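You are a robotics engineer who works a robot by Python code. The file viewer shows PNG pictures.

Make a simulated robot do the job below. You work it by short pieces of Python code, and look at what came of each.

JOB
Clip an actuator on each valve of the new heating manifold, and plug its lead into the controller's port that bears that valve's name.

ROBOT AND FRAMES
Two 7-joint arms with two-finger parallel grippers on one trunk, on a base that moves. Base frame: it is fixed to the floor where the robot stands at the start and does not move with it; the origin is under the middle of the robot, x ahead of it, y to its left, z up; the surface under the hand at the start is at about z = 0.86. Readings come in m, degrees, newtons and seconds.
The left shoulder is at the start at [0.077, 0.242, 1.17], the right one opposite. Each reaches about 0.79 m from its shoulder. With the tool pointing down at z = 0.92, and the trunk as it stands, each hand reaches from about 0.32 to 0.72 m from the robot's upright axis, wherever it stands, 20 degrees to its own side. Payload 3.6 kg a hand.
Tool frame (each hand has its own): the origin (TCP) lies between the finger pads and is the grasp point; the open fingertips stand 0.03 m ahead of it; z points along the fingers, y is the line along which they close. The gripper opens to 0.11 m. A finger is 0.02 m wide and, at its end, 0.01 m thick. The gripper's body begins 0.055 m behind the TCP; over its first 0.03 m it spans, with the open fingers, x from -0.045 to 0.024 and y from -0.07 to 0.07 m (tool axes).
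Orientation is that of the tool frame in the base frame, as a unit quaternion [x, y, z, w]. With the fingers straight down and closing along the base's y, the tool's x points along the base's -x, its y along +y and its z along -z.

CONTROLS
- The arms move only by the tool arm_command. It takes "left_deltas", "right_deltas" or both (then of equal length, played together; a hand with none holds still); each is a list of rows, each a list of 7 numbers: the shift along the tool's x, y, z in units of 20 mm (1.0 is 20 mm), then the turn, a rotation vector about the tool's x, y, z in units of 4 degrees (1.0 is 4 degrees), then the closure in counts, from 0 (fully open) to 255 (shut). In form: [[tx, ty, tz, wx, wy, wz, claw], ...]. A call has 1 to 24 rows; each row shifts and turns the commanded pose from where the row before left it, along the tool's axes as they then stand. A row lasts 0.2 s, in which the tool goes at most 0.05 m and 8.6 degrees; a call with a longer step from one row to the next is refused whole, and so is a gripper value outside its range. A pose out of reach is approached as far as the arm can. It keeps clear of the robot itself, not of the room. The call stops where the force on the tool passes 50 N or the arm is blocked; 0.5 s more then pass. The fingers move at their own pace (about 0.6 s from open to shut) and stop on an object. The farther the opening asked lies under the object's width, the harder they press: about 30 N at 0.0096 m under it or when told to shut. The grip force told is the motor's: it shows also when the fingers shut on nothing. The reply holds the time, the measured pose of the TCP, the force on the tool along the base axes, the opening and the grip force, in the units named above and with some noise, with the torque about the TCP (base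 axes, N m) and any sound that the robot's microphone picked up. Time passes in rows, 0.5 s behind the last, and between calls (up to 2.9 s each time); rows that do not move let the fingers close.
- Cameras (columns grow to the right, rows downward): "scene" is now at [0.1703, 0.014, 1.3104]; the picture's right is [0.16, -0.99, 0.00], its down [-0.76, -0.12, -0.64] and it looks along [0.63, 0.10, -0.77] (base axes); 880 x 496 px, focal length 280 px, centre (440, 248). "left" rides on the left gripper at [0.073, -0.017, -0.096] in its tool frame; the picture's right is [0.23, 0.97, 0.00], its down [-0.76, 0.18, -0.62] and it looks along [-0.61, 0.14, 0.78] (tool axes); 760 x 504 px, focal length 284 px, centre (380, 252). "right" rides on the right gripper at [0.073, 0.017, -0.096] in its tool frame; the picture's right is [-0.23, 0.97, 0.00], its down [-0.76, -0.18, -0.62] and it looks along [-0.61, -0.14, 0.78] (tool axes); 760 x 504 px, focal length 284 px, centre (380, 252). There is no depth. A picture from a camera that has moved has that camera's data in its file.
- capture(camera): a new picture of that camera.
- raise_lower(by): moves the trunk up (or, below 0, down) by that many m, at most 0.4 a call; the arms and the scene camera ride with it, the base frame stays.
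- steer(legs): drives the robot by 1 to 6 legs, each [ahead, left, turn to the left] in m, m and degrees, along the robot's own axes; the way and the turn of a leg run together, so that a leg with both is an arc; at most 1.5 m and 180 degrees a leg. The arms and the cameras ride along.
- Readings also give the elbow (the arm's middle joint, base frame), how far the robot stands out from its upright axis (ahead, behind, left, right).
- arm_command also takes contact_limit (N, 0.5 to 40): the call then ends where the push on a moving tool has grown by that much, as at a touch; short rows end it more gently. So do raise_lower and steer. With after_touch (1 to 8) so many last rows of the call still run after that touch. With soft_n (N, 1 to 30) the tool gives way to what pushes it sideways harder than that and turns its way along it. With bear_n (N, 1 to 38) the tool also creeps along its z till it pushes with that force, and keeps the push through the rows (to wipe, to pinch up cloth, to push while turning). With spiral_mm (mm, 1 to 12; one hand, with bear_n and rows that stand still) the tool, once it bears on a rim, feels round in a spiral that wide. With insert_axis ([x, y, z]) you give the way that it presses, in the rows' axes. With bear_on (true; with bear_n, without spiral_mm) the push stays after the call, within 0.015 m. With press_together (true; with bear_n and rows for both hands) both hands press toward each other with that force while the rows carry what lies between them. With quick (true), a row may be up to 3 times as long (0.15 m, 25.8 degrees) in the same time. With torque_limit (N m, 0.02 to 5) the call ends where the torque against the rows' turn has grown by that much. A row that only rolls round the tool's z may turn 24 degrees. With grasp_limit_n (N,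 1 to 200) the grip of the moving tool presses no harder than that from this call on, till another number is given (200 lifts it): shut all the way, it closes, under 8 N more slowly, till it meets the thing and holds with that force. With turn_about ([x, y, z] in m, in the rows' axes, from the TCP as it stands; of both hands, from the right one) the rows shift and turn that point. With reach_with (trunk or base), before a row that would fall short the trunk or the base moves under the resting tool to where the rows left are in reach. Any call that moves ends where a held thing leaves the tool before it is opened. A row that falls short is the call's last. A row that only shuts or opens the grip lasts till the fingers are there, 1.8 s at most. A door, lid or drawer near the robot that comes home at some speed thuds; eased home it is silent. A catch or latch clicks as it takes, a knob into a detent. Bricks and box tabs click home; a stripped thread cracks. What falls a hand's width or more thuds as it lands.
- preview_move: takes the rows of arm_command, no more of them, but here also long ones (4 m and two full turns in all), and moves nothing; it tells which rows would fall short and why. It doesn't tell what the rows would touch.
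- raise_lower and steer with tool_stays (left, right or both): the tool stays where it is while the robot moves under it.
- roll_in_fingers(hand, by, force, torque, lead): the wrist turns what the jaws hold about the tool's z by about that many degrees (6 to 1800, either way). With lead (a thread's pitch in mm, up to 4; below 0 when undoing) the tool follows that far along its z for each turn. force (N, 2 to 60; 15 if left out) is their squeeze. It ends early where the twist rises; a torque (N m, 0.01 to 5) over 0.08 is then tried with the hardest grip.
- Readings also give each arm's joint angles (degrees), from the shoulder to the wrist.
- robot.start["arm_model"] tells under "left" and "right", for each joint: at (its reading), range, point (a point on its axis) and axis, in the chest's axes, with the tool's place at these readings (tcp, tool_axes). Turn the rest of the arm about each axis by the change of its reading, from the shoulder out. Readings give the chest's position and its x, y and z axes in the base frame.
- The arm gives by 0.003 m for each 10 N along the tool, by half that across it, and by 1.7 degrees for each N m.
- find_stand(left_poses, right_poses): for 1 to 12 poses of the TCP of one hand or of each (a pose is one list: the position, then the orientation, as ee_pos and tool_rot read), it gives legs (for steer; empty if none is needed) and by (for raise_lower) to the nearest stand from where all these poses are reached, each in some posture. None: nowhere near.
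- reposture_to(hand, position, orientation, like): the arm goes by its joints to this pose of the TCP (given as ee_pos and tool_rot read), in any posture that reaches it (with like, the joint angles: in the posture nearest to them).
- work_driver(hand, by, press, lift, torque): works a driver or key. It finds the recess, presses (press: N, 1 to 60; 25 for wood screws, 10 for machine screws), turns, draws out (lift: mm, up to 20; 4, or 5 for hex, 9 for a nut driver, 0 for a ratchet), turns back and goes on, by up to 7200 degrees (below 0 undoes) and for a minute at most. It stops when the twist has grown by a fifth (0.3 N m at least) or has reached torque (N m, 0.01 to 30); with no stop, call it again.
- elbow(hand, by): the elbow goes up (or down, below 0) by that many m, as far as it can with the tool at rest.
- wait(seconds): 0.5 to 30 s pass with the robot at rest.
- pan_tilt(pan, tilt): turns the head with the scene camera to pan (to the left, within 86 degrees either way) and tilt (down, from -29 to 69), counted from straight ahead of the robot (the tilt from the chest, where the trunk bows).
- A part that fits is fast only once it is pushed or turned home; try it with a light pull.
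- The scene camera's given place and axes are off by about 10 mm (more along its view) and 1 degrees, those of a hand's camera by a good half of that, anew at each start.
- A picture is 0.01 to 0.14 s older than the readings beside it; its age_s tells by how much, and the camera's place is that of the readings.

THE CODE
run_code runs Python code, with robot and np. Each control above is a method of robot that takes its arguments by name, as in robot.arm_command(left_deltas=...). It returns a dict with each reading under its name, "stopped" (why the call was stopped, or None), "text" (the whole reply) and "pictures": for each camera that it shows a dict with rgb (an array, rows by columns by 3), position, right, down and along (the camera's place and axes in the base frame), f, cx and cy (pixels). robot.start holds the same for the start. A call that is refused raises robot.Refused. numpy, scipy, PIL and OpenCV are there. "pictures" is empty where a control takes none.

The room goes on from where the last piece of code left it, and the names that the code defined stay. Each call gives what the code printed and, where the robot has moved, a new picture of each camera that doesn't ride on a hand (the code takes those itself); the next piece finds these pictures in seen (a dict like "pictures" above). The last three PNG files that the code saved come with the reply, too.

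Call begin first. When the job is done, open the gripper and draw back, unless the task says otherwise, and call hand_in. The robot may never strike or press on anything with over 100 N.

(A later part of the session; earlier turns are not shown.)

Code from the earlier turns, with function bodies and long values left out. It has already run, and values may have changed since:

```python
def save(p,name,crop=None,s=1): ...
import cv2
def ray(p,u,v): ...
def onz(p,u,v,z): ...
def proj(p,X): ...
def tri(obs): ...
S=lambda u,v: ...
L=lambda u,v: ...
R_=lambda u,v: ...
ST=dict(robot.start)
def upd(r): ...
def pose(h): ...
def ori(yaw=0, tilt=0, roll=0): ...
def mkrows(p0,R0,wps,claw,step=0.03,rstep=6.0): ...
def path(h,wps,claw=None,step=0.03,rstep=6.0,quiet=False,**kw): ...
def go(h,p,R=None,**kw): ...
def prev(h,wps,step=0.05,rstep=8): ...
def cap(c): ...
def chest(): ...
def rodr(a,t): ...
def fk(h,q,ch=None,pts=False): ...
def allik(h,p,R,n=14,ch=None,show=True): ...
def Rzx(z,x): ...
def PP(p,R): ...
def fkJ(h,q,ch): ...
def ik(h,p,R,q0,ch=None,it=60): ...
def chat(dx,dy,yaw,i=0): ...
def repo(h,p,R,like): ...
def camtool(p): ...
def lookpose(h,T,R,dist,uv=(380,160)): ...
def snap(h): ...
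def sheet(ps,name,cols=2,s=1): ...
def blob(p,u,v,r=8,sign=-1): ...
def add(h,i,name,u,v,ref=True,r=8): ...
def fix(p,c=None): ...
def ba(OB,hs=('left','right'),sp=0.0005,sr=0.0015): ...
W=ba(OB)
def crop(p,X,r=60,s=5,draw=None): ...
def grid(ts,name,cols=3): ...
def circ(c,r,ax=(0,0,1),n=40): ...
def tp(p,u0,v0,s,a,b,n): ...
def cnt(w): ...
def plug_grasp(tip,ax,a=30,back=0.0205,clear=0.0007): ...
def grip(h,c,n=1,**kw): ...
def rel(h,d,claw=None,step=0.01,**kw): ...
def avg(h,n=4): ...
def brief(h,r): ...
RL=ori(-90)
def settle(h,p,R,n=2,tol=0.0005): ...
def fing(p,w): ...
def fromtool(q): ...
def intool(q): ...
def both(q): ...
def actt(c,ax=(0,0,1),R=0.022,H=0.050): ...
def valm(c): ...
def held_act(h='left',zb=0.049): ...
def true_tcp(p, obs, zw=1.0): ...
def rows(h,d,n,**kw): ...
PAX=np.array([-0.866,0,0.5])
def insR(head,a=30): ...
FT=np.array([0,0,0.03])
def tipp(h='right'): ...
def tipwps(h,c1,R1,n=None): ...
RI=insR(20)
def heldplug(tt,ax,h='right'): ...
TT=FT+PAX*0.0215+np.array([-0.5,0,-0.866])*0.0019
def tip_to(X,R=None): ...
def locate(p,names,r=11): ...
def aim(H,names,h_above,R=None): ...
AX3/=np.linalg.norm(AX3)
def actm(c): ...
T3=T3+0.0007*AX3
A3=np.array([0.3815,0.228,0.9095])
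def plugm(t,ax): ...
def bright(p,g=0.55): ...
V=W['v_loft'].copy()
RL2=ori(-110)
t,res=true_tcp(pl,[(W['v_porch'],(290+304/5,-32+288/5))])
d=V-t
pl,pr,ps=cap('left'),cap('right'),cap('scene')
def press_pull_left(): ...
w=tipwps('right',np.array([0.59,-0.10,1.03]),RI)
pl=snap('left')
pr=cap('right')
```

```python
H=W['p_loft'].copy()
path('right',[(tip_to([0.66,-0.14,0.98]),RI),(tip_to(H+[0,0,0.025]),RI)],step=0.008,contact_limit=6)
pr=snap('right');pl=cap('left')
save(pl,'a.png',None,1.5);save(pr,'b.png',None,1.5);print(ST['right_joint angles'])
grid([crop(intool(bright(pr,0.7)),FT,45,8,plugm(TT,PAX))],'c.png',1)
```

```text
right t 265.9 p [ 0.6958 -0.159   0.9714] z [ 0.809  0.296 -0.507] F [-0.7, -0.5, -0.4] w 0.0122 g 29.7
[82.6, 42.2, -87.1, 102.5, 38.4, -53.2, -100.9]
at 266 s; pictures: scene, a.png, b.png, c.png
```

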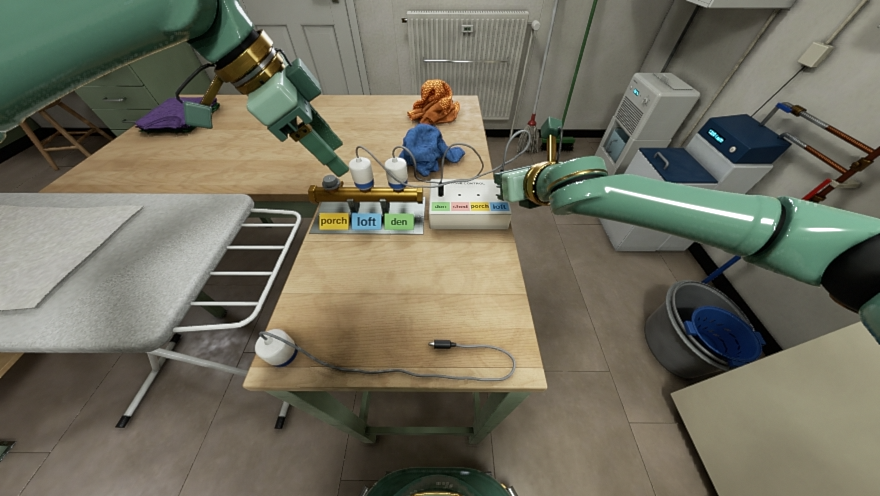

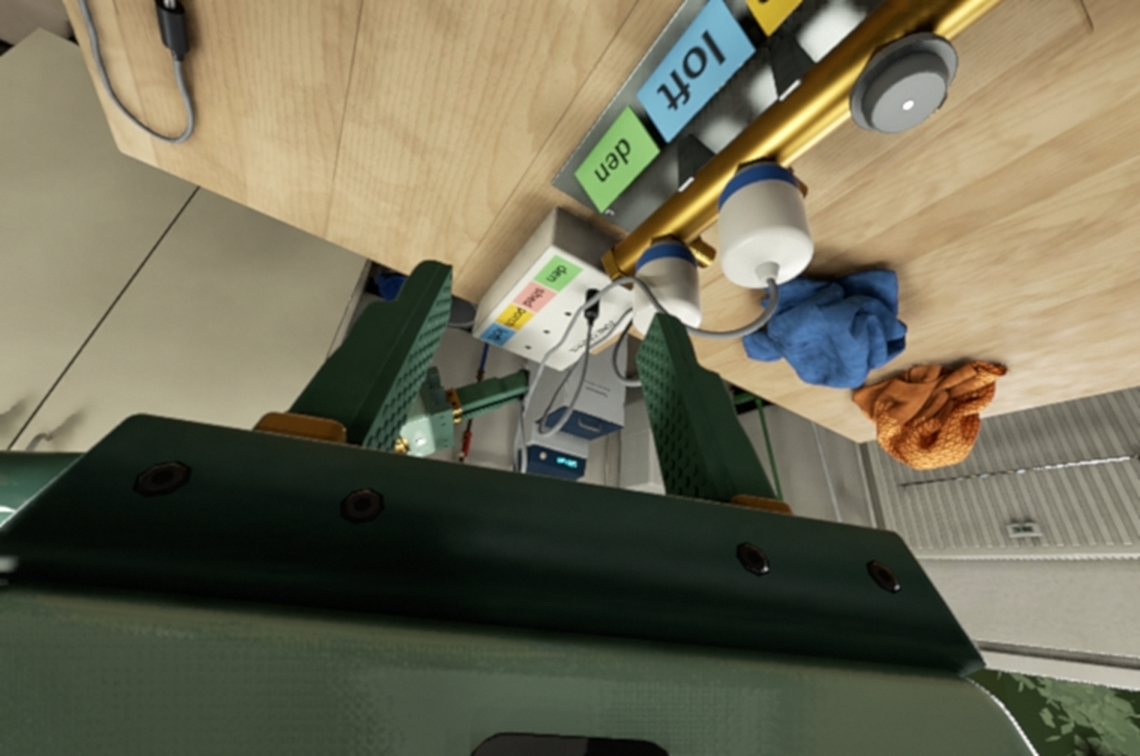

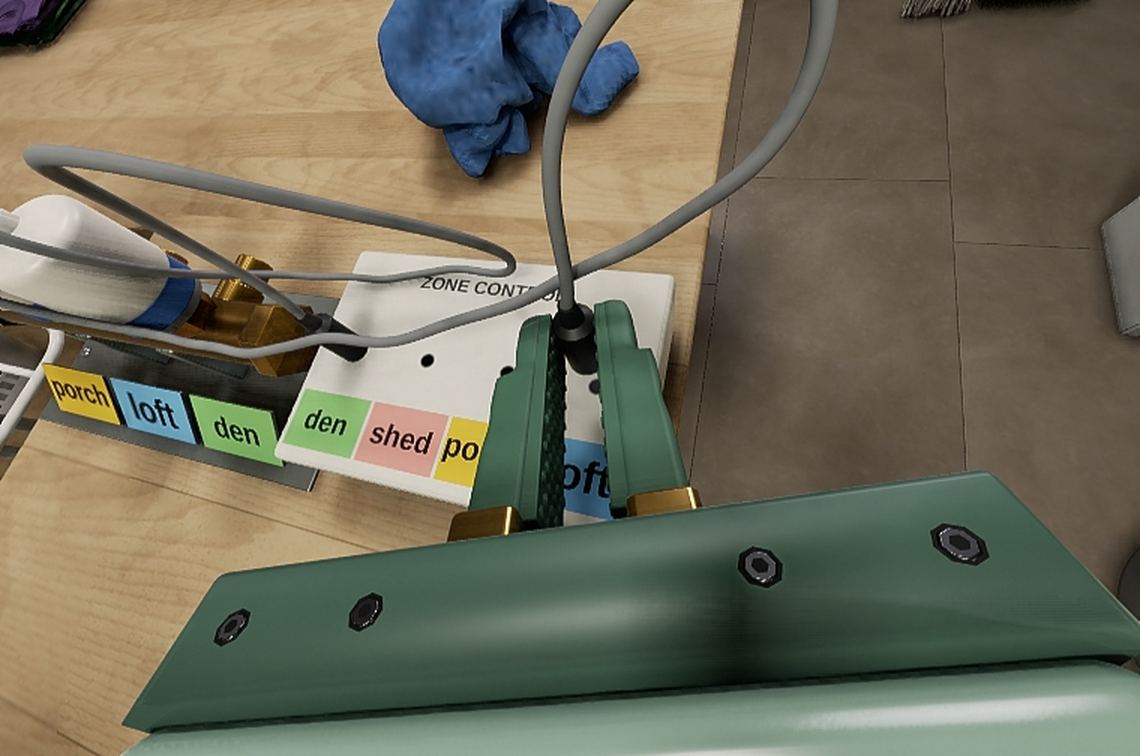

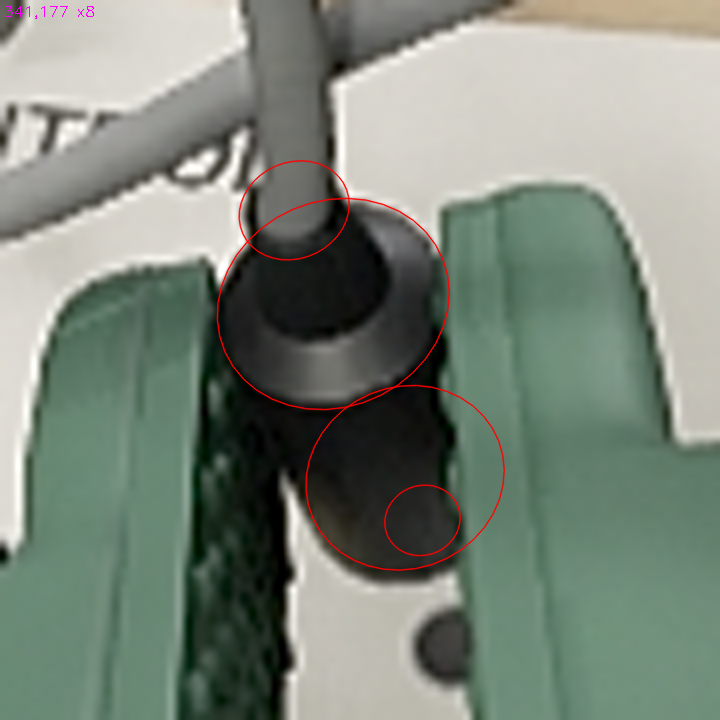

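```python
TT1=TT.copy();PAX1=PAX.copy()
BK=np.array([-0.5,0,-0.866])  # toward the palm, square to the plug
TT=TT1+BK*0.0011+PAX1*0.0005
PAX=PAX1+BK*0.024;PAX/=np.linalg.norm(PAX)
RI2=insR(20,28.7)
t,res=true_tcp(pr,[(W['p_shed'],np.array(blob(pr,285,240,10))),(W['p_loft'],np.array([397.5,257.8]))],zw=0.5);print(t-pr['tp'],res)
off=t-pr['tp']
go('right',H+[0.0005,0,0.006]-RI2.apply(TT)-off,RI2,step=0.005)
p,d=aim(H,['p_shed'],0.005)
grid([crop(both(p),H,110,4,[circ(W[k],0.003) for k in('p_shed','p_porch','p_loft')])],'a.png',1)
```

```text
[-0.0001 -0.0004  0.0007] [-0.1343  0.3397  0.1813 -0.3042  0.0366 -0.5185  0.142 ]
right t 267.6 p [ 0.6954 -0.1579  0.9521] z [ 0.823  0.302 -0.48 ] F [0.4, -0.6, -0.4] w 0.0122 g 30.3
tip-hole mm [-1.2086 -0.5095  4.1209] reading [0.6051 0.3863 5.2468] axis [-0.001 -0.004 -1.   ] res [ 0.   0.2 -1.  -0.3 -0.6]
at 268 s; pictures: scene, a.png
```

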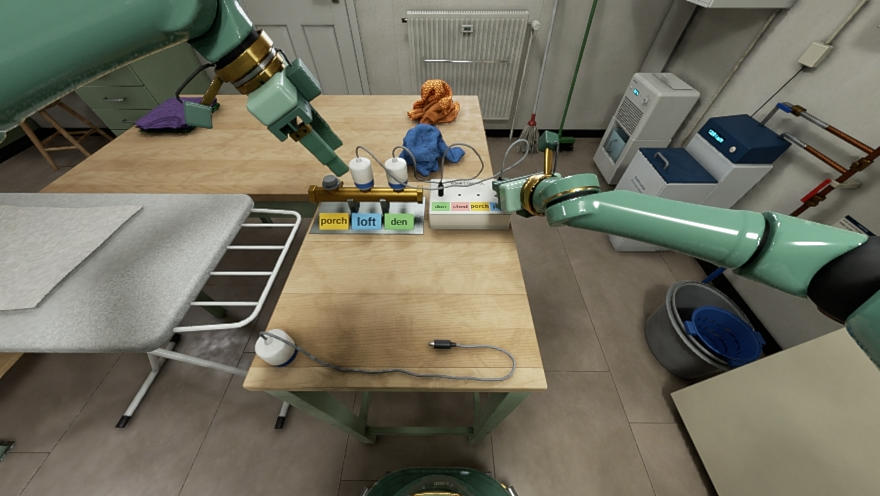

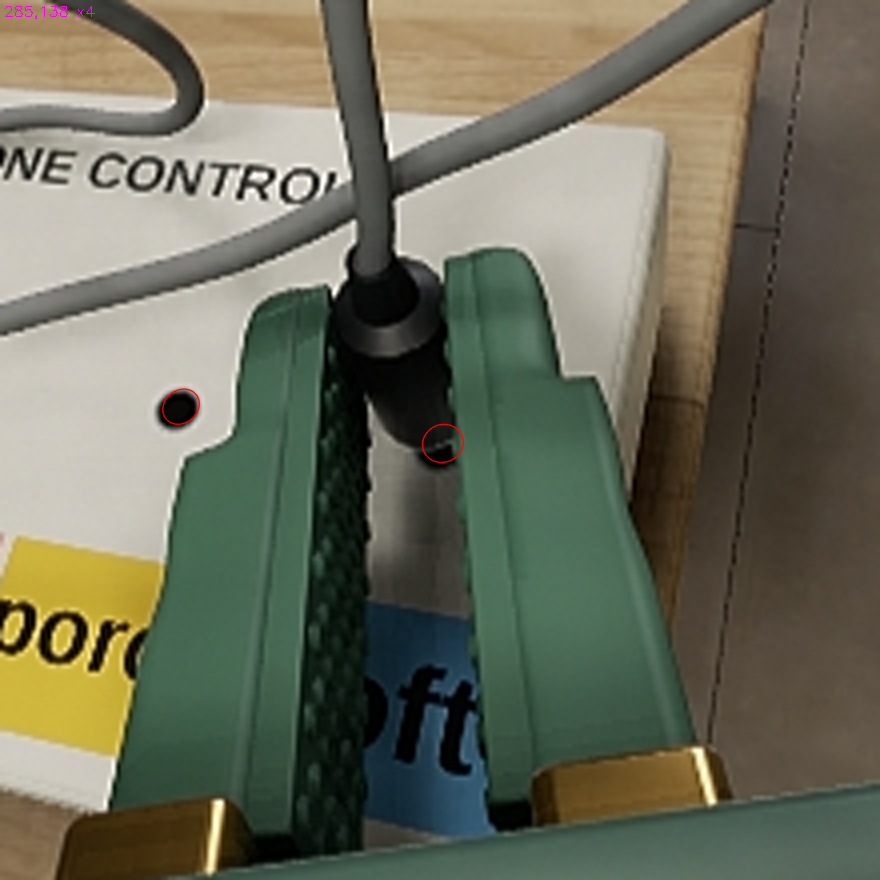

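```python
NM=['p_shed','p_porch']
p,d=aim(H,NM,0.005)
rows('right',[d[0]+0.0005,d[1],0],1)
p,d=aim(H,NM,0.005)
rows('right',[0,0,-0.012],18,contact_limit=5)
p,d=aim(H,NM,0.005)
print(ST['right_wrist_force'],ST['right_torque'])
grid([crop(intool(bright(p,0.7)),FT,45,8,plugm(TT,PAX))],'a.png',1)
```

```text
tip-hole mm [2.4075 3.2245 1.51  ] reading [0.7051 0.3863 5.3468] axis [-0.001 -0.004 -1.   ] res [ 0.2  9.9 -0.3 -9.3  0.8  1.6 -2. ]
right t 269.1 p [ 0.6934 -0.1604  0.9524] z [ 0.825  0.298 -0.481] F [-1.4, 0.0, 0.1] w 0.0122 g 30.4
tip-hole mm [-2.0469 -2.7607  3.9321] reading [-0.9949 -2.4137  5.1468] axis [-0.001 -0.004 -1.   ] res [-0.6  6.3  0.6 -5.9 -0.2 -0.1 -0.6]
right t 272.6 p [ 0.6936 -0.1595  0.9484] z [ 0.827  0.306 -0.472] F [1.2, 2.5, -0.6] w 0.0123 g 29.9
    stopped in row 12 (right hand): the force on the tool changed by as much as was asked; the commanded pose now lies on the row's line, as far along as the tool got
tip-hole mm [-1.6233 -1.2616  1.0992] reading [-0.6858 -1.2739  1.7288] axis [-0.001  0.006 -1.   ] res [-0.6  4.1  0.5 -3.8 -0.4 -0.1 -0.1]
[2.4, 3.7, -0.8] [0.14, -0.04, 0.06]
at 273 s; pictures: scene, a.png
```

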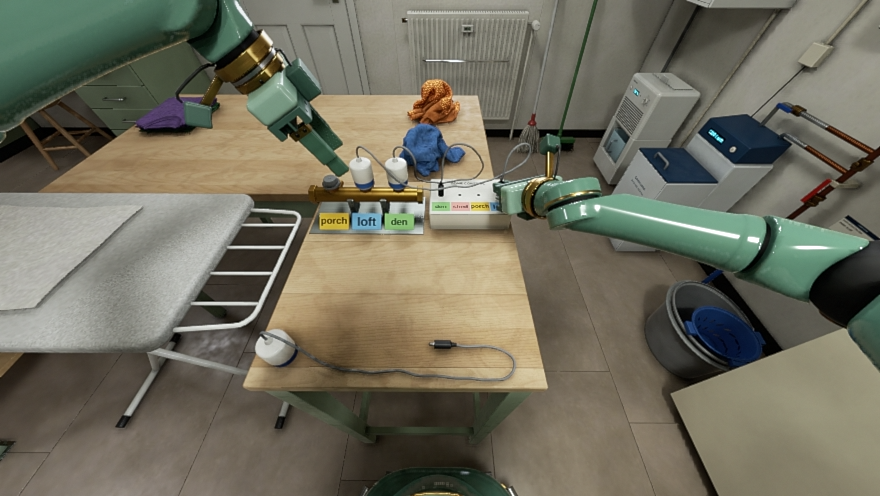

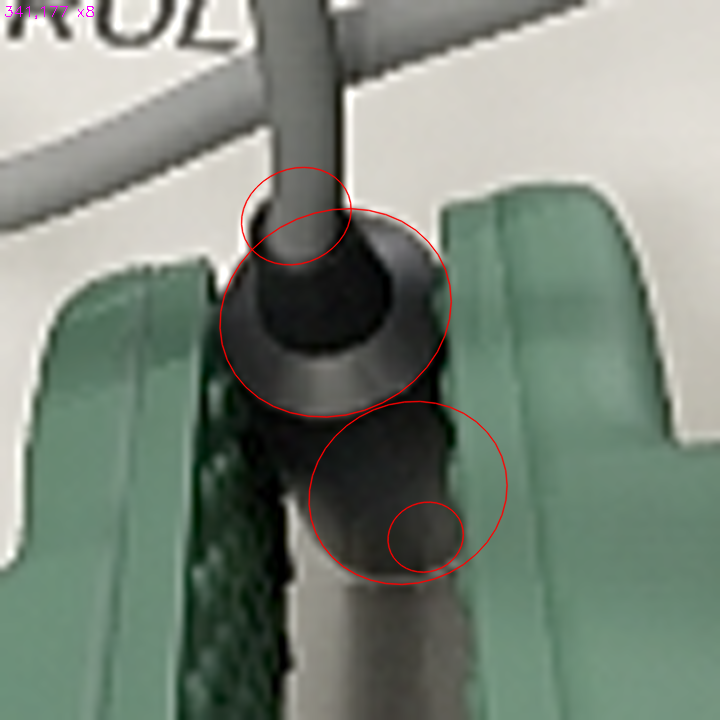

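```python
rows('right',[0.001,0.0015,0.004],3)
p=snap('right')
q=fix(both(p))
ts=[]
for n in NM:
    u,v=proj(q,W[n]);print(n,u,v,[np.round(blob(p,u-.5,v-.5,r),1) for r in(7,9,11)])
    ts.append(crop(both(p),W[n],20,9,[circ(W[n],0.003)]))
grid(ts,'a.png',2)
grid([crop(intool(bright(p,0.7)),FT,45,8,plugm(t_,a_)) for t_,a_ in((TT1,PAX1),(TT,PAX))],'b.png',2)
```

```text
right t 274.1 p [ 0.6942 -0.1596  0.9527] z [ 0.824  0.297 -0.482] F [-0.7, 0.2, 0.2] w 0.0122 g 29.8
p_shed 271.61521555705076 230.1461833709439 [array([271.2, 228.5]), array([271.4, 226.7]), array([271.6, 226.1])]
p_porch 328.66286023291394 237.6592273576618 [array([328.2, 237.6]), array([328.2, 237.6]), array([328.2, 237.6])]
at 275 s; pictures: scene, a.png, b.png
```

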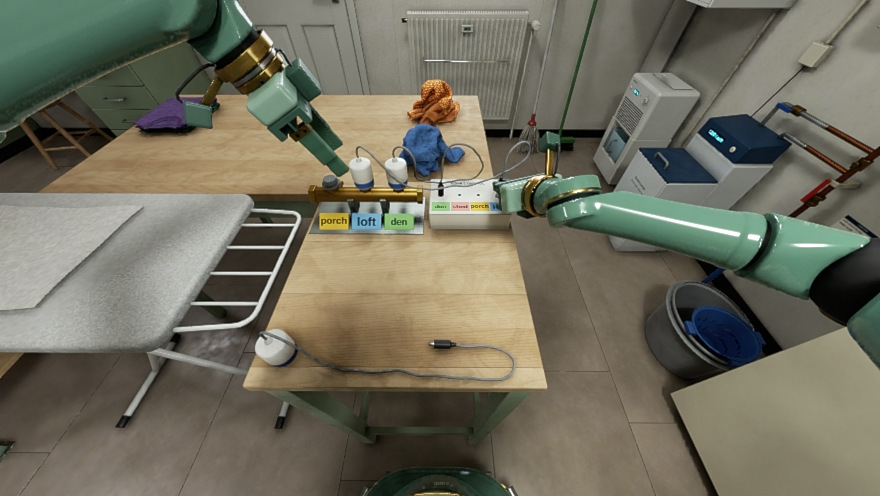

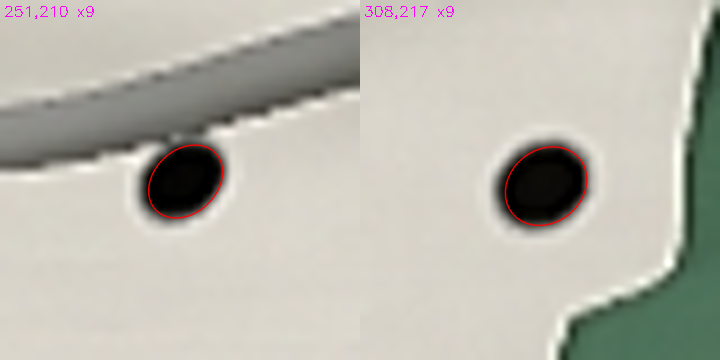

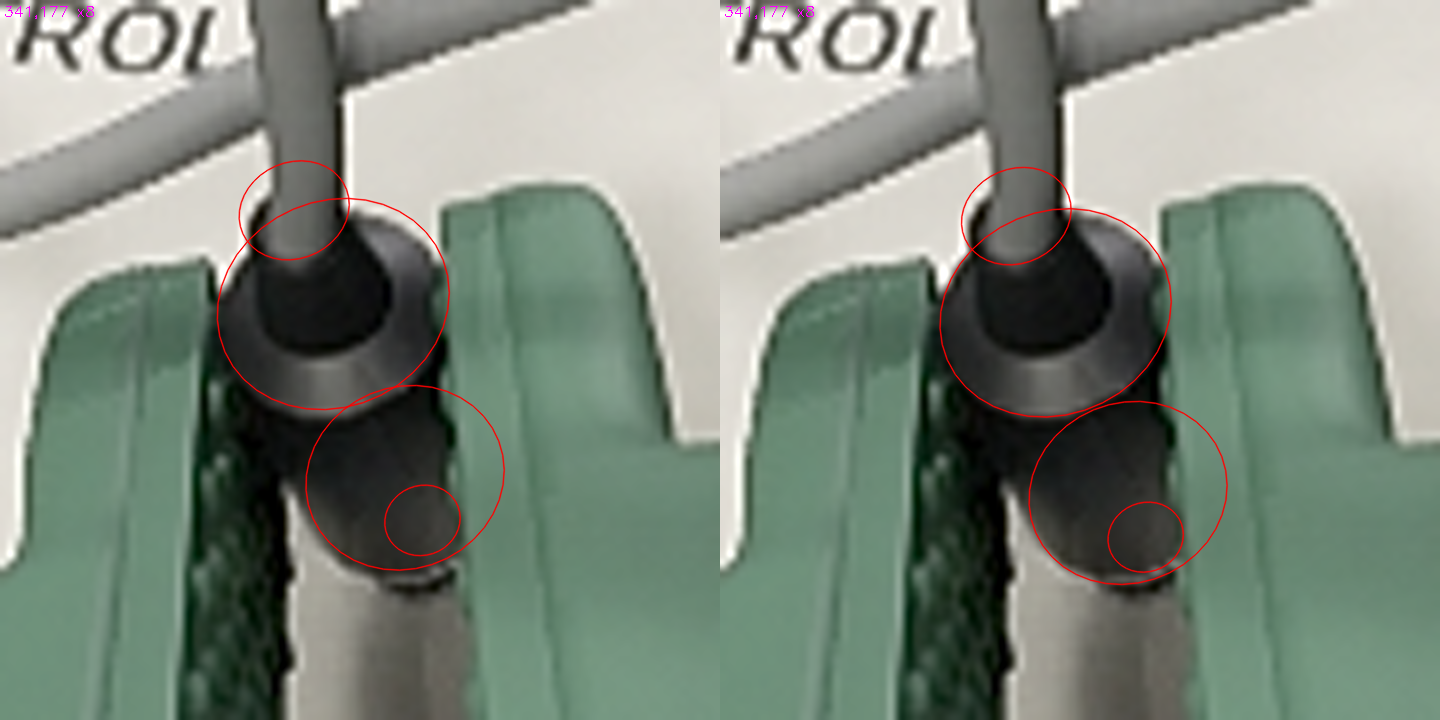

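```python
def hole(p,u,v,r=12):
    g=p['rgb'].astype(np.float32).mean(2);x0,y0=int(u)-r,int(v)-r
    w=cv2.resize(g[y0:y0+2*r,x0:x0+2*r],None,fx=6,fy=6,interpolation=cv2.INTER_CUBIC)
    m=cv2.morphologyEx((w<55).astype(np.uint8),cv2.MORPH_OPEN,np.ones((9,9),np.uint8));n,lab,st,ce=cv2.connectedComponentsWithStats(m)
    best=None
    for i in range(1,n):
        c=(ce[i]+0.5)/6+[x0,y0];a=st[i,4]/36
        if 25<a<130 and max(st[i,2:4])<6*15 and np.linalg.norm(c-[u,v])<7: best=c
    return best
def locate(p,names):
    q=fix(both(p));obs=[]
    for n in names:
        c=hole(p,*proj(q,W[n]))
        if c is not None: obs.append((W[n],c))
    assert obs
    t,res=true_tcp(p,obs,zw=0.5);assert np.abs(res[:2*len(obs)]).max()<2.5,res
    return t,res
TT=TT1+BK*0.00055+PAX1*0.0005
PAX=PAX1-BK*0.019;PAX/=np.linalg.norm(PAX)
RI2=insR(20,31.0)
p,d=aim(H,NM,0.005)
tipr=p['tp']+p['tR'].apply(TT)
go('right',tipr+d+[0.0005,0,0]-RI2.apply(TT),RI2)
p,d=aim(H,NM,0.005)
if np.linalg.norm(d[:2]+[0.0005,0])>0.0005:
    rows('right',[d[0]+0.0005,d[1],0],1);p,d=aim(H,NM,0.005)
```

```text
tip-hole mm [-0.4164 -1.552   4.8776] reading [ 0.0166 -0.9849  5.6251] axis [ 0.036  0.018 -0.999] res [-0.   0.1  0.  -0.1  0.  -0.1 -0.1]
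right t 275.6 p [ 0.6951 -0.1568  0.9524] z [ 0.806  0.296 -0.512] F [-0.1, -0.5, -0.8] w 0.0122 g 30.0
tip-hole mm [ 0.5137 -0.353   4.8021] reading [-0.4178  0.975   4.7648] axis [ 0.005 -0.005 -1.   ] res [ 0.1 -1.2 -0.   1.2  0.3 -0.7 -0.1]
at 276 s; pictures: scene
```

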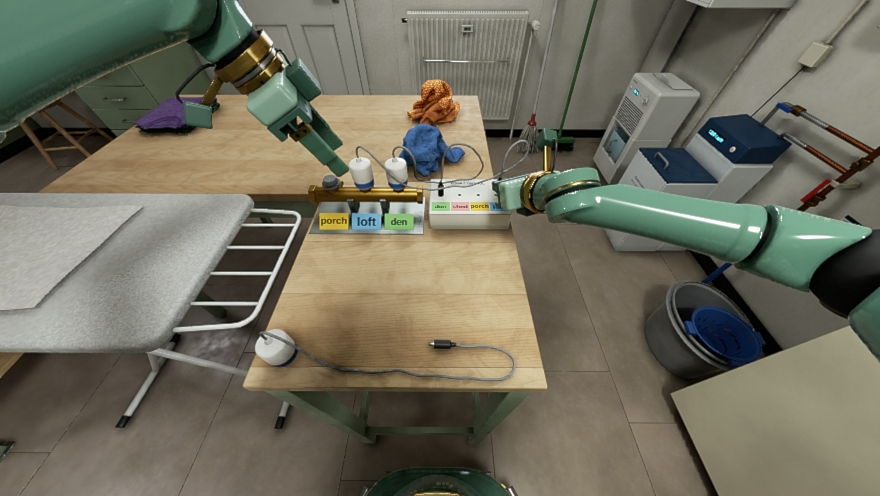

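```python
rows('right',[0,0,-0.012],18,contact_limit=5)
p,d=aim(H,NM,0.005)
print(ST['right_wrist_force'],ST['right_torque'])
grid([crop(intool(bright(p,0.7)),FT,45,8,plugm(TT,PAX))],'a.png',1)
```

```text
right t 279.3 p [ 0.6958 -0.1569  0.9487] z [ 0.805  0.299 -0.513] F [-0.9, -1.0, 1.2] w 0.0121 g 30.9
    stopped in row 13 (right hand): the force on the tool changed by as much as was asked; the commanded pose now lies on the row's line, as far along as the tool got
tip-hole mm [0.3139 0.1352 0.0969] reading [0.3629 0.9599 0.7715] axis [ 0.005 -0.003 -1.   ] res [ 0.  -0.   0.1 -0.3 -0.1]
[-1.5, 0.0, 3.0] [0.05, -0.02, 0.03]
at 280 s; pictures: scene, a.png
```

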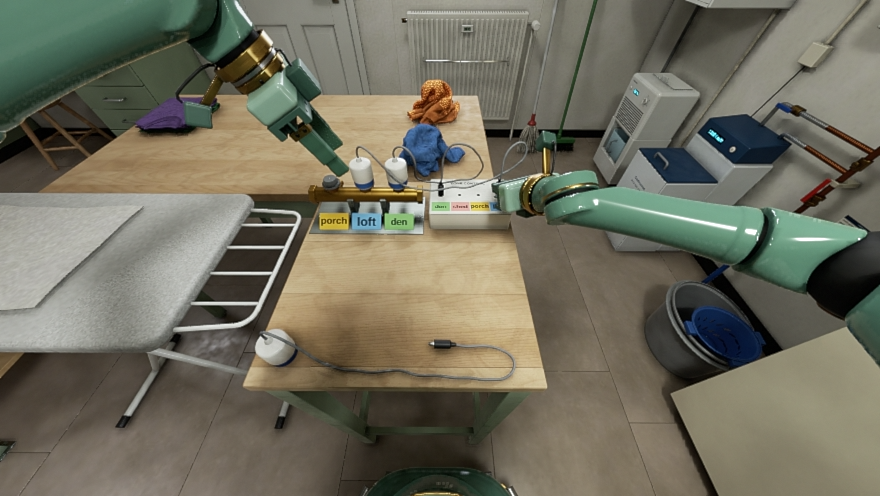

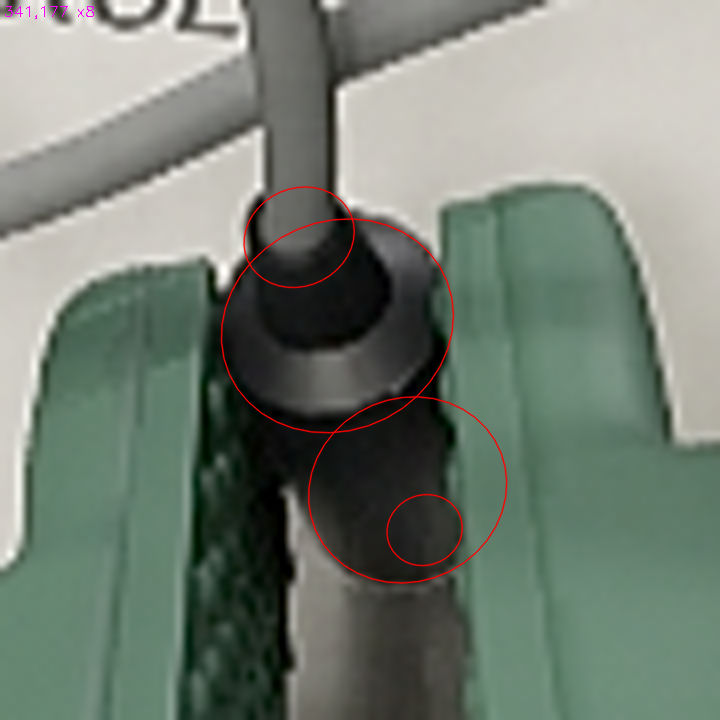

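```python
rows('right',[-0.0005,0,0],1)
rows('right',[0,0,-0.008],14,contact_limit=8)
p,d=aim(H,NM,0.005)
print(ST['right_wrist_force'],ST['right_torque'])
grid([crop(intool(bright(p,0.7)),FT,45,8,plugm(TT,PAX))],'a.png',1)
```

```text
right t 280.0 p [ 0.6958 -0.1569  0.9487] z [ 0.805  0.299 -0.513] F [-1.5, 0.0, 1.9] w 0.0121 g 30.2
right t 283.0 p [ 0.6963 -0.157   0.9459] z [ 0.812  0.295 -0.503] F [-1.8, -0.6, 9.5] w 0.0121 g 30.1
tip-hole mm [ 0.3165 -0.1864 -1.5561] reading [ 1.342   0.7667 -1.7674] axis [ 0.017 -0.002 -1.   ] res [-0.1 -1.6  0.2  1.5 -0.3 -0.5  0.3]
[-1.1, -0.8, 9.9] [0.08, -0.13, 0.0]
at 284 s; pictures: scene, a.png
```

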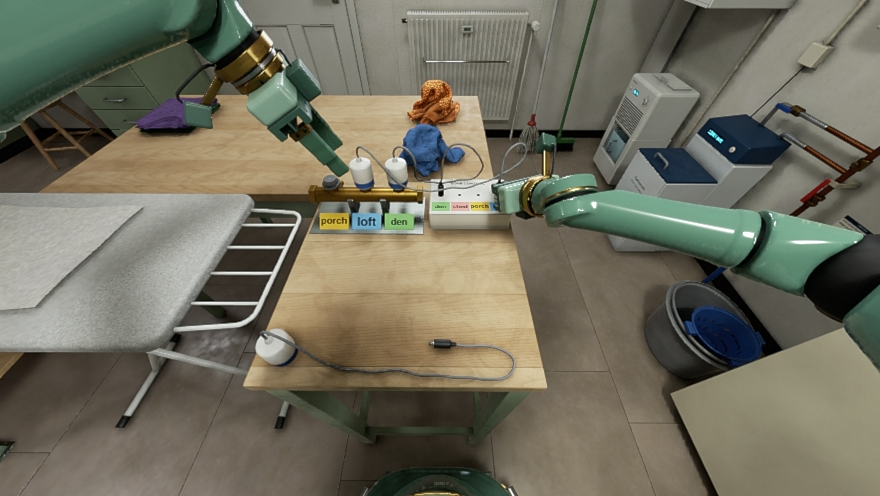

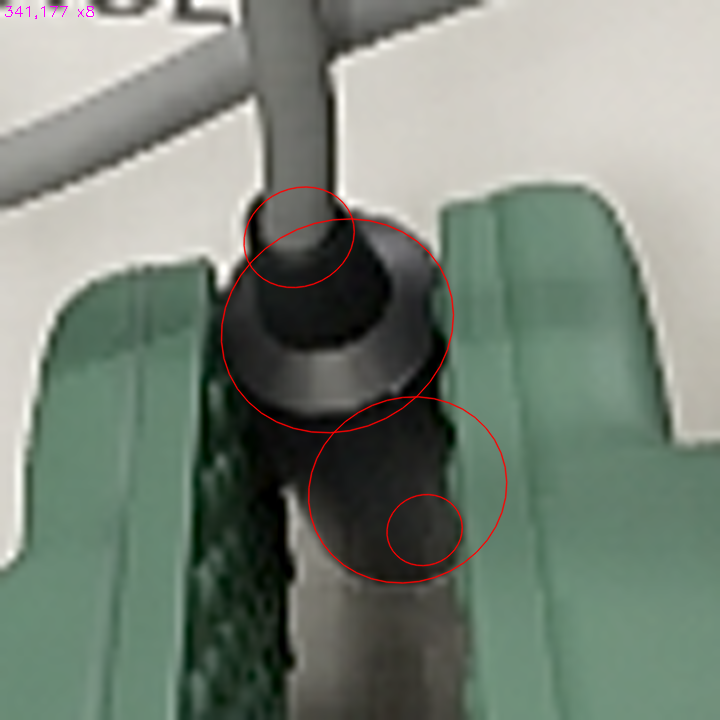

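```python
rows('right',[0,0,-0.004],8,contact_limit=8)
p,d=aim(H,['p_porch'],0.005)
print(ST['right_wrist_force'],ST['right_torque'])
grid([crop(intool(bright(p,0.7)),FT,45,8,plugm(TT,PAX))],'a.png',1)
```

```text
right t 285.3 p [ 0.6943 -0.1573  0.941 ] z [ 0.81   0.297 -0.505] F [-3.8, -1.3, 11.1] w 0.0121 g 29.8
    heard: snap
tip-hole mm [ 0.1332 -0.0505 -6.5264] reading [-0.7489  0.545  -6.7048] axis [ 0.015 -0.002 -1.   ] res [ 0.  -0.   0.3 -0.2  0. ]
[-2.9, -0.7, 9.8] [0.06, -0.07, 0.02]
at 286 s; pictures: scene, a.png
```

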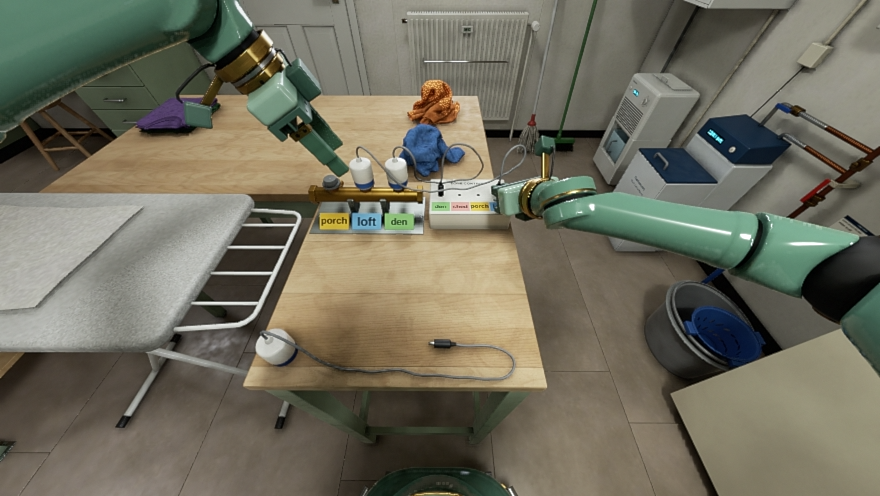

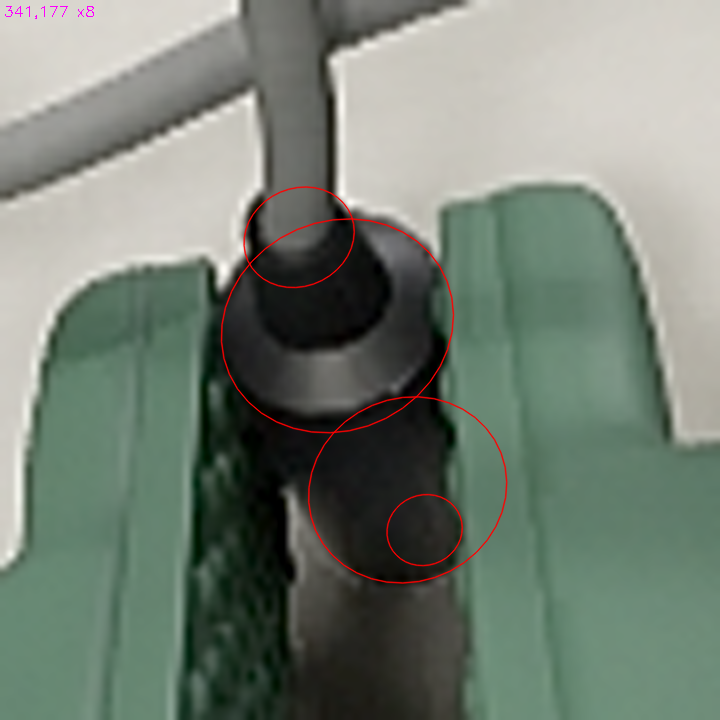

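```python
rows('right',[-0.0004,0,-0.002],4,contact_limit=6)
def pull_release(R):
    rows('right',[0,0,0.006],6)
    for i in range(5):
        upd(robot.wait(seconds=0.8));print('  ',pose('right')[0],ST['right_wrist_force'])
        if ST['right_wrist_force'][2]<-2.3:break
        rows('right',[0,0,0.001],2)
    rows('right',[0,0,-0.0015],2)
    grip('right',cnt(0.026),2)
    rows('right',R.apply([0,0,-0.03]),6,contact_limit=4)
    rows('right',R.apply([0,0,-0.05]),5)
pull_release(RI2)
pr=snap('right');pl=cap('left')
save(pr,'b.png',None,1.5)
grid([crop(both(pr),W[k]+[0,0,0.015],45,7,plugm(W[k]-[0,0,0.0078],[0,0,-1])) for k in('p_den','p_loft')],'a.png',2)
```

```text
right t 286.9 p [ 0.6939 -0.1573  0.9406] z [ 0.816  0.297 -0.496] F [-1.3, 0.0, 14.8] w 0.0124 g 30.0
right t 288.2 p [ 0.6944 -0.1572  0.941 ] z [ 0.81   0.296 -0.507] F [-1.0, -0.1, 2.5] w 0.0124 g 29.8
   [ 0.6944 -0.1572  0.9411] [-1.3, 0.0, 1.8]
right t 289.7 p [ 0.6945 -0.1572  0.9411] z [ 0.807  0.296 -0.511] F [-1.3, -0.5, 1.5] w 0.0124 g 30.3
   [ 0.6945 -0.1572  0.9411] [-1.4, 0.7, 1.1]
right t 290.9 p [ 0.6946 -0.1572  0.9412] z [ 0.805  0.298 -0.513] F [-0.9, 0.3, -1.1] w 0.0124 g 29.9
   [ 0.6946 -0.1572  0.9413] [-1.4, 0.0, -1.8]
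right t 292.3 p [ 0.6947 -0.1572  0.9413] z [ 0.805  0.298 -0.513] F [-1.4, 0.9, -1.4] w 0.0124 g 30.1
   [ 0.6948 -0.1571  0.9414] [-2.2, -1.2, -4.4]
right t 293.6 p [ 0.6947 -0.1571  0.9414] z [ 0.804  0.294 -0.517] F [-2.9, 0.4, -3.6] w 0.0124 g 29.6
right t 294.8 p [ 0.6953 -0.1565  0.9421] z [ 0.805  0.294 -0.515] F [0.3, -0.3, 0.0] w 0.0261 g 0.1
right t 296.4 p [ 0.6725 -0.1653  0.9554] z [ 0.805  0.294 -0.515] F [0.0, -0.9, 0.2] w 0.0261 g 0.2
right t 297.8 p [ 0.6314 -0.1794  0.982 ] z [ 0.805  0.294 -0.515] F [0.6, 0.6, 0.3] w 0.0261 g 0.0
at 298 s; pictures: scene, b.png, a.png
```

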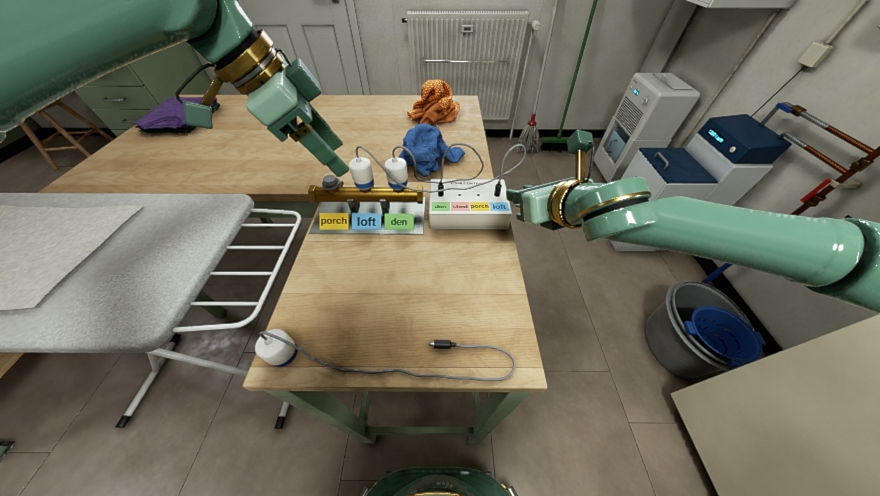

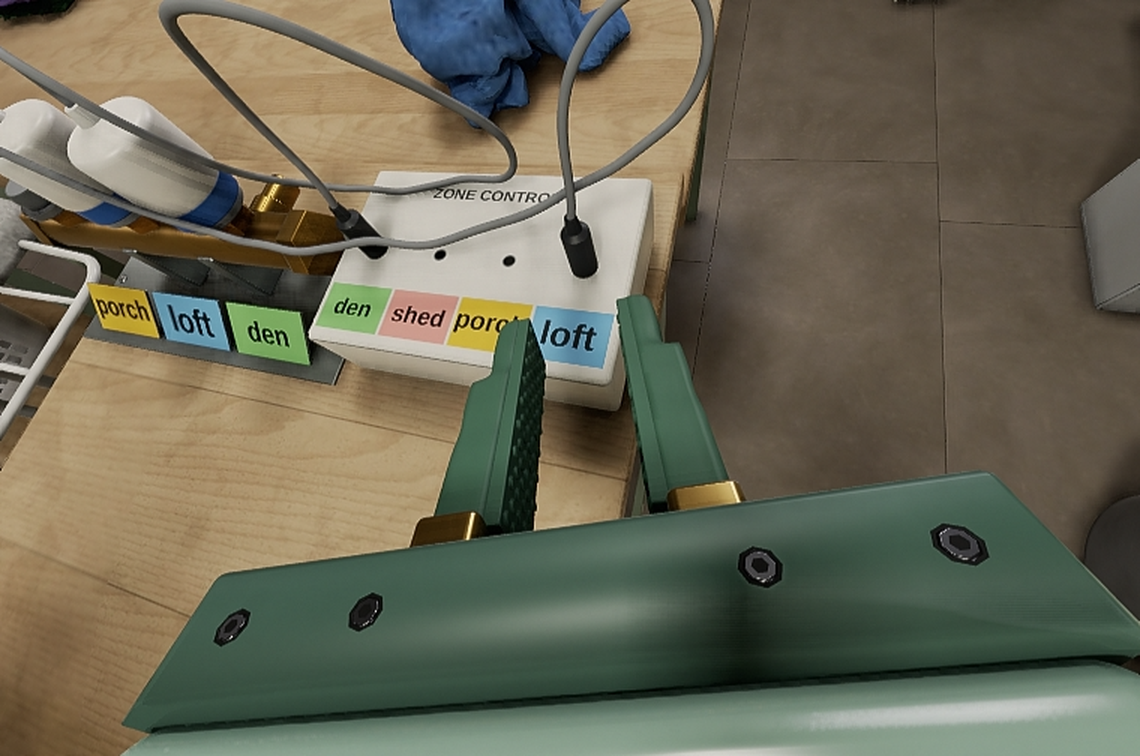

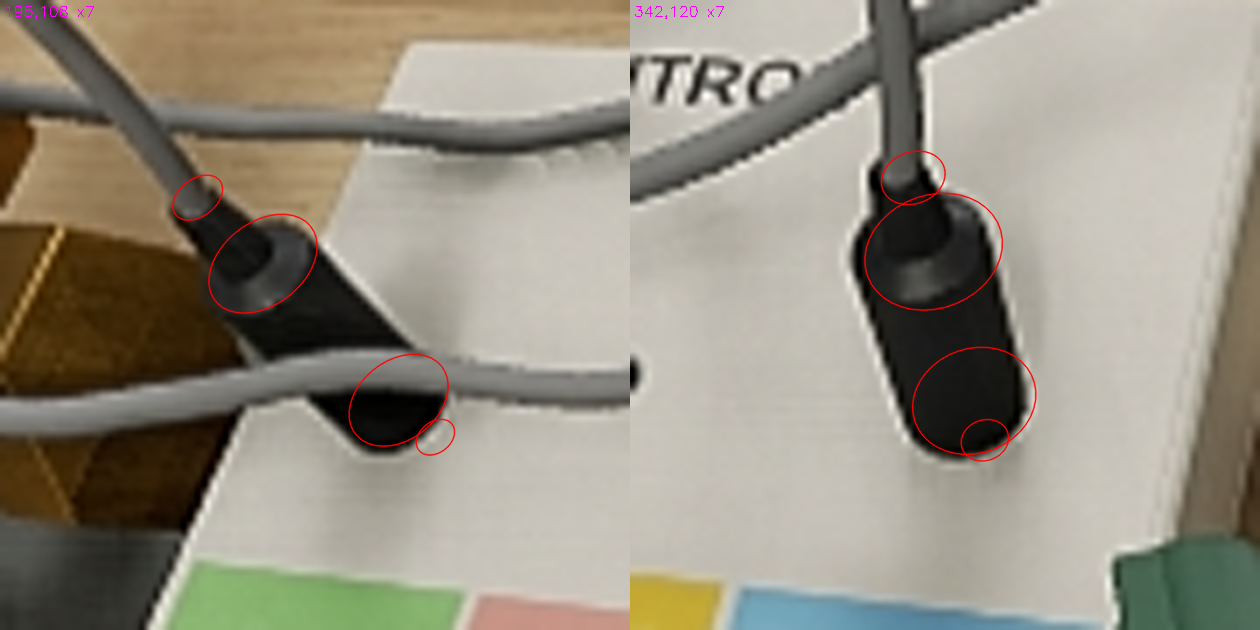

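```python
path('right',tipwps('right',np.array([0.60,-0.14,1.02]),RI),rstep=8)
gp,gR=plug_grasp(T3,AX3);print(gp)
path('right',tipwps('right',np.array([0.52,-0.08,0.99]),gR),rstep=8,claw=cnt(0.034))
go('left',[0.50,0.22,1.05],RL,step=0.02)
r=upd(robot.raise_lower(by=0.08,tool_stays='both'));print(r['stopped'],ST['chest position'],ST['left_ee_pos'],ST['right_ee_pos'])
prev('right',[(gp+[0,0,0.06],gR),(gp,gR)])
prev('left',[(A3+[0,0,0.09],RL),(A3,RL)])
```

```text
right t 299.9 p [ 0.5764 -0.1506  1.0352] z [ 0.813  0.295 -0.502] F [-0.3, -0.4, -0.4] w 0.0261 g 0.0
[ 0.3954 -0.0421  0.8922]
right t 305.0 p [ 0.5183 -0.0938  1.016 ] z [ 0.016  0.505 -0.863] F [0.3, -0.3, -0.4] w 0.0344 g 0.1
left t 306.9 p [0.5017 0.22   1.0523] z [-0.003  0.    -1.   ] F [-0.2, 0.7, -0.7] w 0.0643 g 0.1
None [0.0927, -0.0197, 1.254] [0.501, 0.2183, 1.0512] [0.5183, -0.0933, 1.0148]
every row is in reach
every row is in reach
at 309 s; pictures: scene
```

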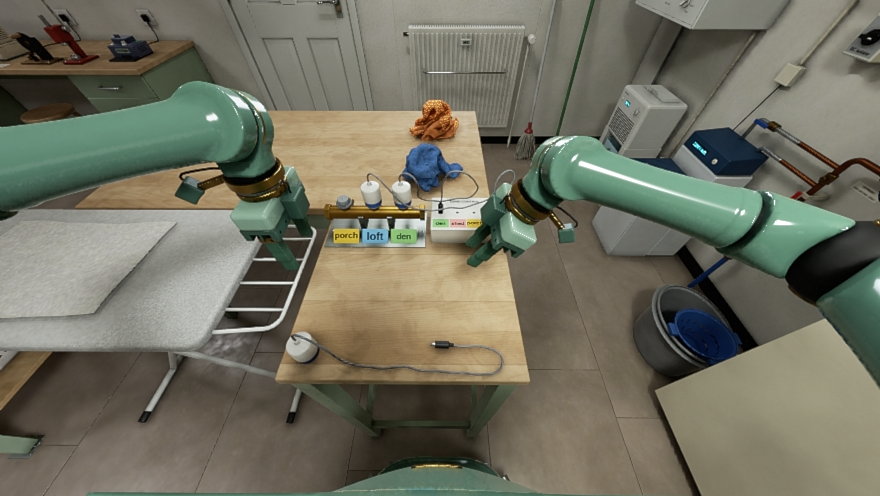

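```python
TT=TT1.copy();PAX=PAX1.copy()
path('right',[(gp+[0,-0.005,0.07],gR),(gp+[0,0,0.025],gR)],step=0.02)
settle('right',gp+[0,0,0.025],gR,n=1,tol=0.002)
p=cap('right')
grid([crop(both(p),T3-0.02*AX3,100,4,plugm(T3,AX3))],'a.png',1)
```

```text
right t 311.5 p [ 0.3939 -0.0436  0.9182] z [ 0.009  0.497 -0.867] F [-0.6, 0.6, 0.2] w 0.0344 g 0.0
settled right [-0.1551 -0.5318  0.2192] 0.5 F [0.4, 0.2, 0.3]
at 314 s; pictures: scene, a.png
```

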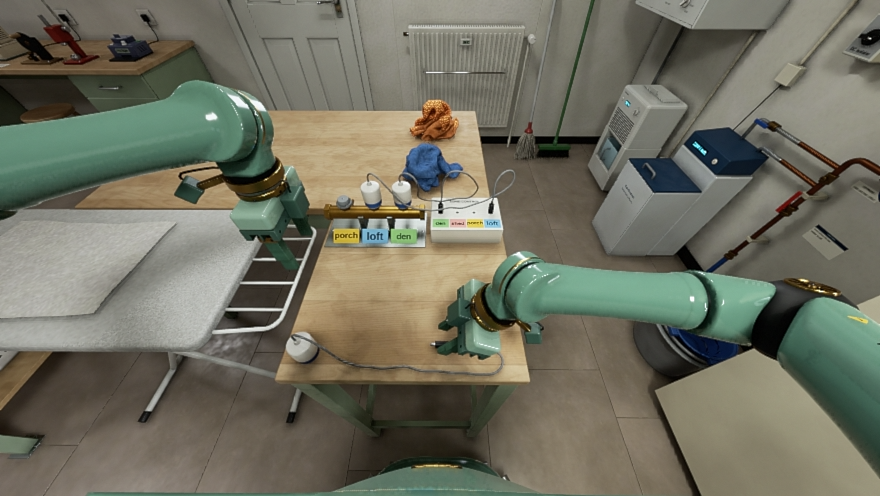

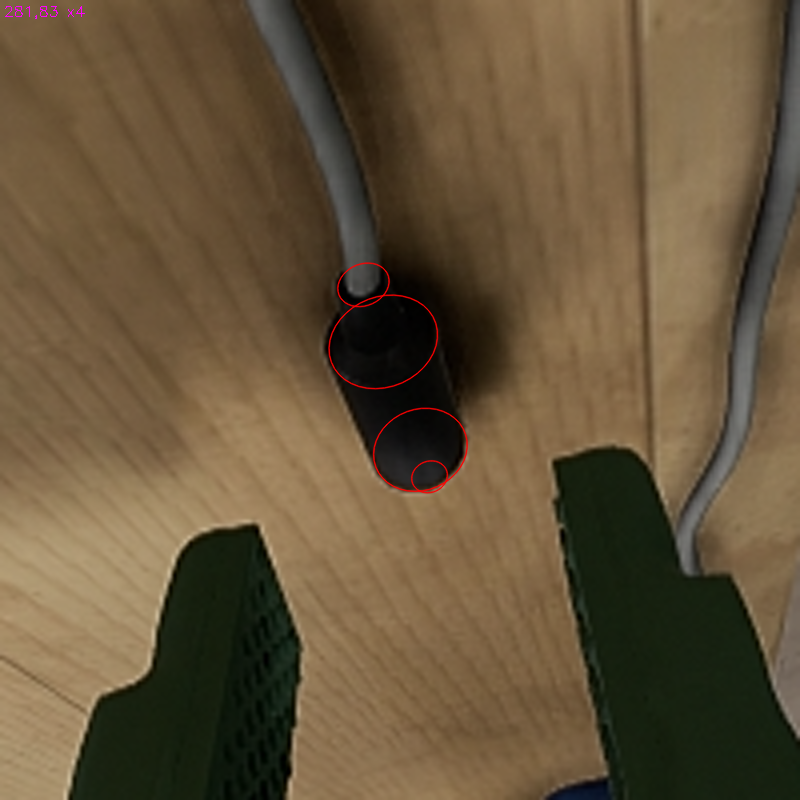

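```python
rows('right',[0,0.0012,-0.019],3)
rows('right',[0,0,-0.012],20,contact_limit=3)
p0=snap('right');print(pose('right')[0]-gp,ST['right_wrist_force'])
assert abs(pose('right')[0][2]-gp[2]+0.001)<0.003
rows('right',[0,0,0.0007],1)
grip('right',cnt(0.018));grip('right',255,3)
rows('right',[0,0,0.05],6)
p=snap('right')
grid([crop(intool(bright(q)),FT,45,8,plugm(TT,PAX)) for q in(p0,p)],'a.png',2)
```

```text
right t 315.1 p [ 0.3957 -0.0414  0.8975] z [ 0.013  0.505 -0.863] F [-0.6, -0.8, -0.9] w 0.0344 g 0.0
right t 318.6 p [ 0.3952 -0.0414  0.8902] z [ 0.013  0.508 -0.862] F [-0.8, 0.1, 1.9] w 0.0344 g 0.3
    stopped in row 15 (right hand): the force on the tool changed by as much as was asked; the commanded pose now lies on the row's line, as far along as the tool got
[-0.0002  0.0007 -0.002 ] [-1.1, -0.5, 0.8]
right t 319.4 p [ 0.3957 -0.0414  0.8907] z [ 0.013  0.505 -0.863] F [0.7, -0.4, 1.3] w 0.0344 g 0.1
right t 320.0 p [ 0.396  -0.0422  0.8929] z [ 0.013  0.505 -0.863] F [0.6, 0.1, 0.2] w 0.0184 g 0.1
right t 321.0 p [ 0.3964 -0.0421  0.8925] z [ 0.013  0.505 -0.863] F [-0.1, -0.5, -1.9] w 0.0122 g 30.0
right t 322.8 p [ 0.3951 -0.0408  0.9407] z [ 0.013  0.505 -0.863] F [-0.2, -0.2, 0.1] w 0.0122 g 30.1
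at 323 s; pictures: scene, a.png
```

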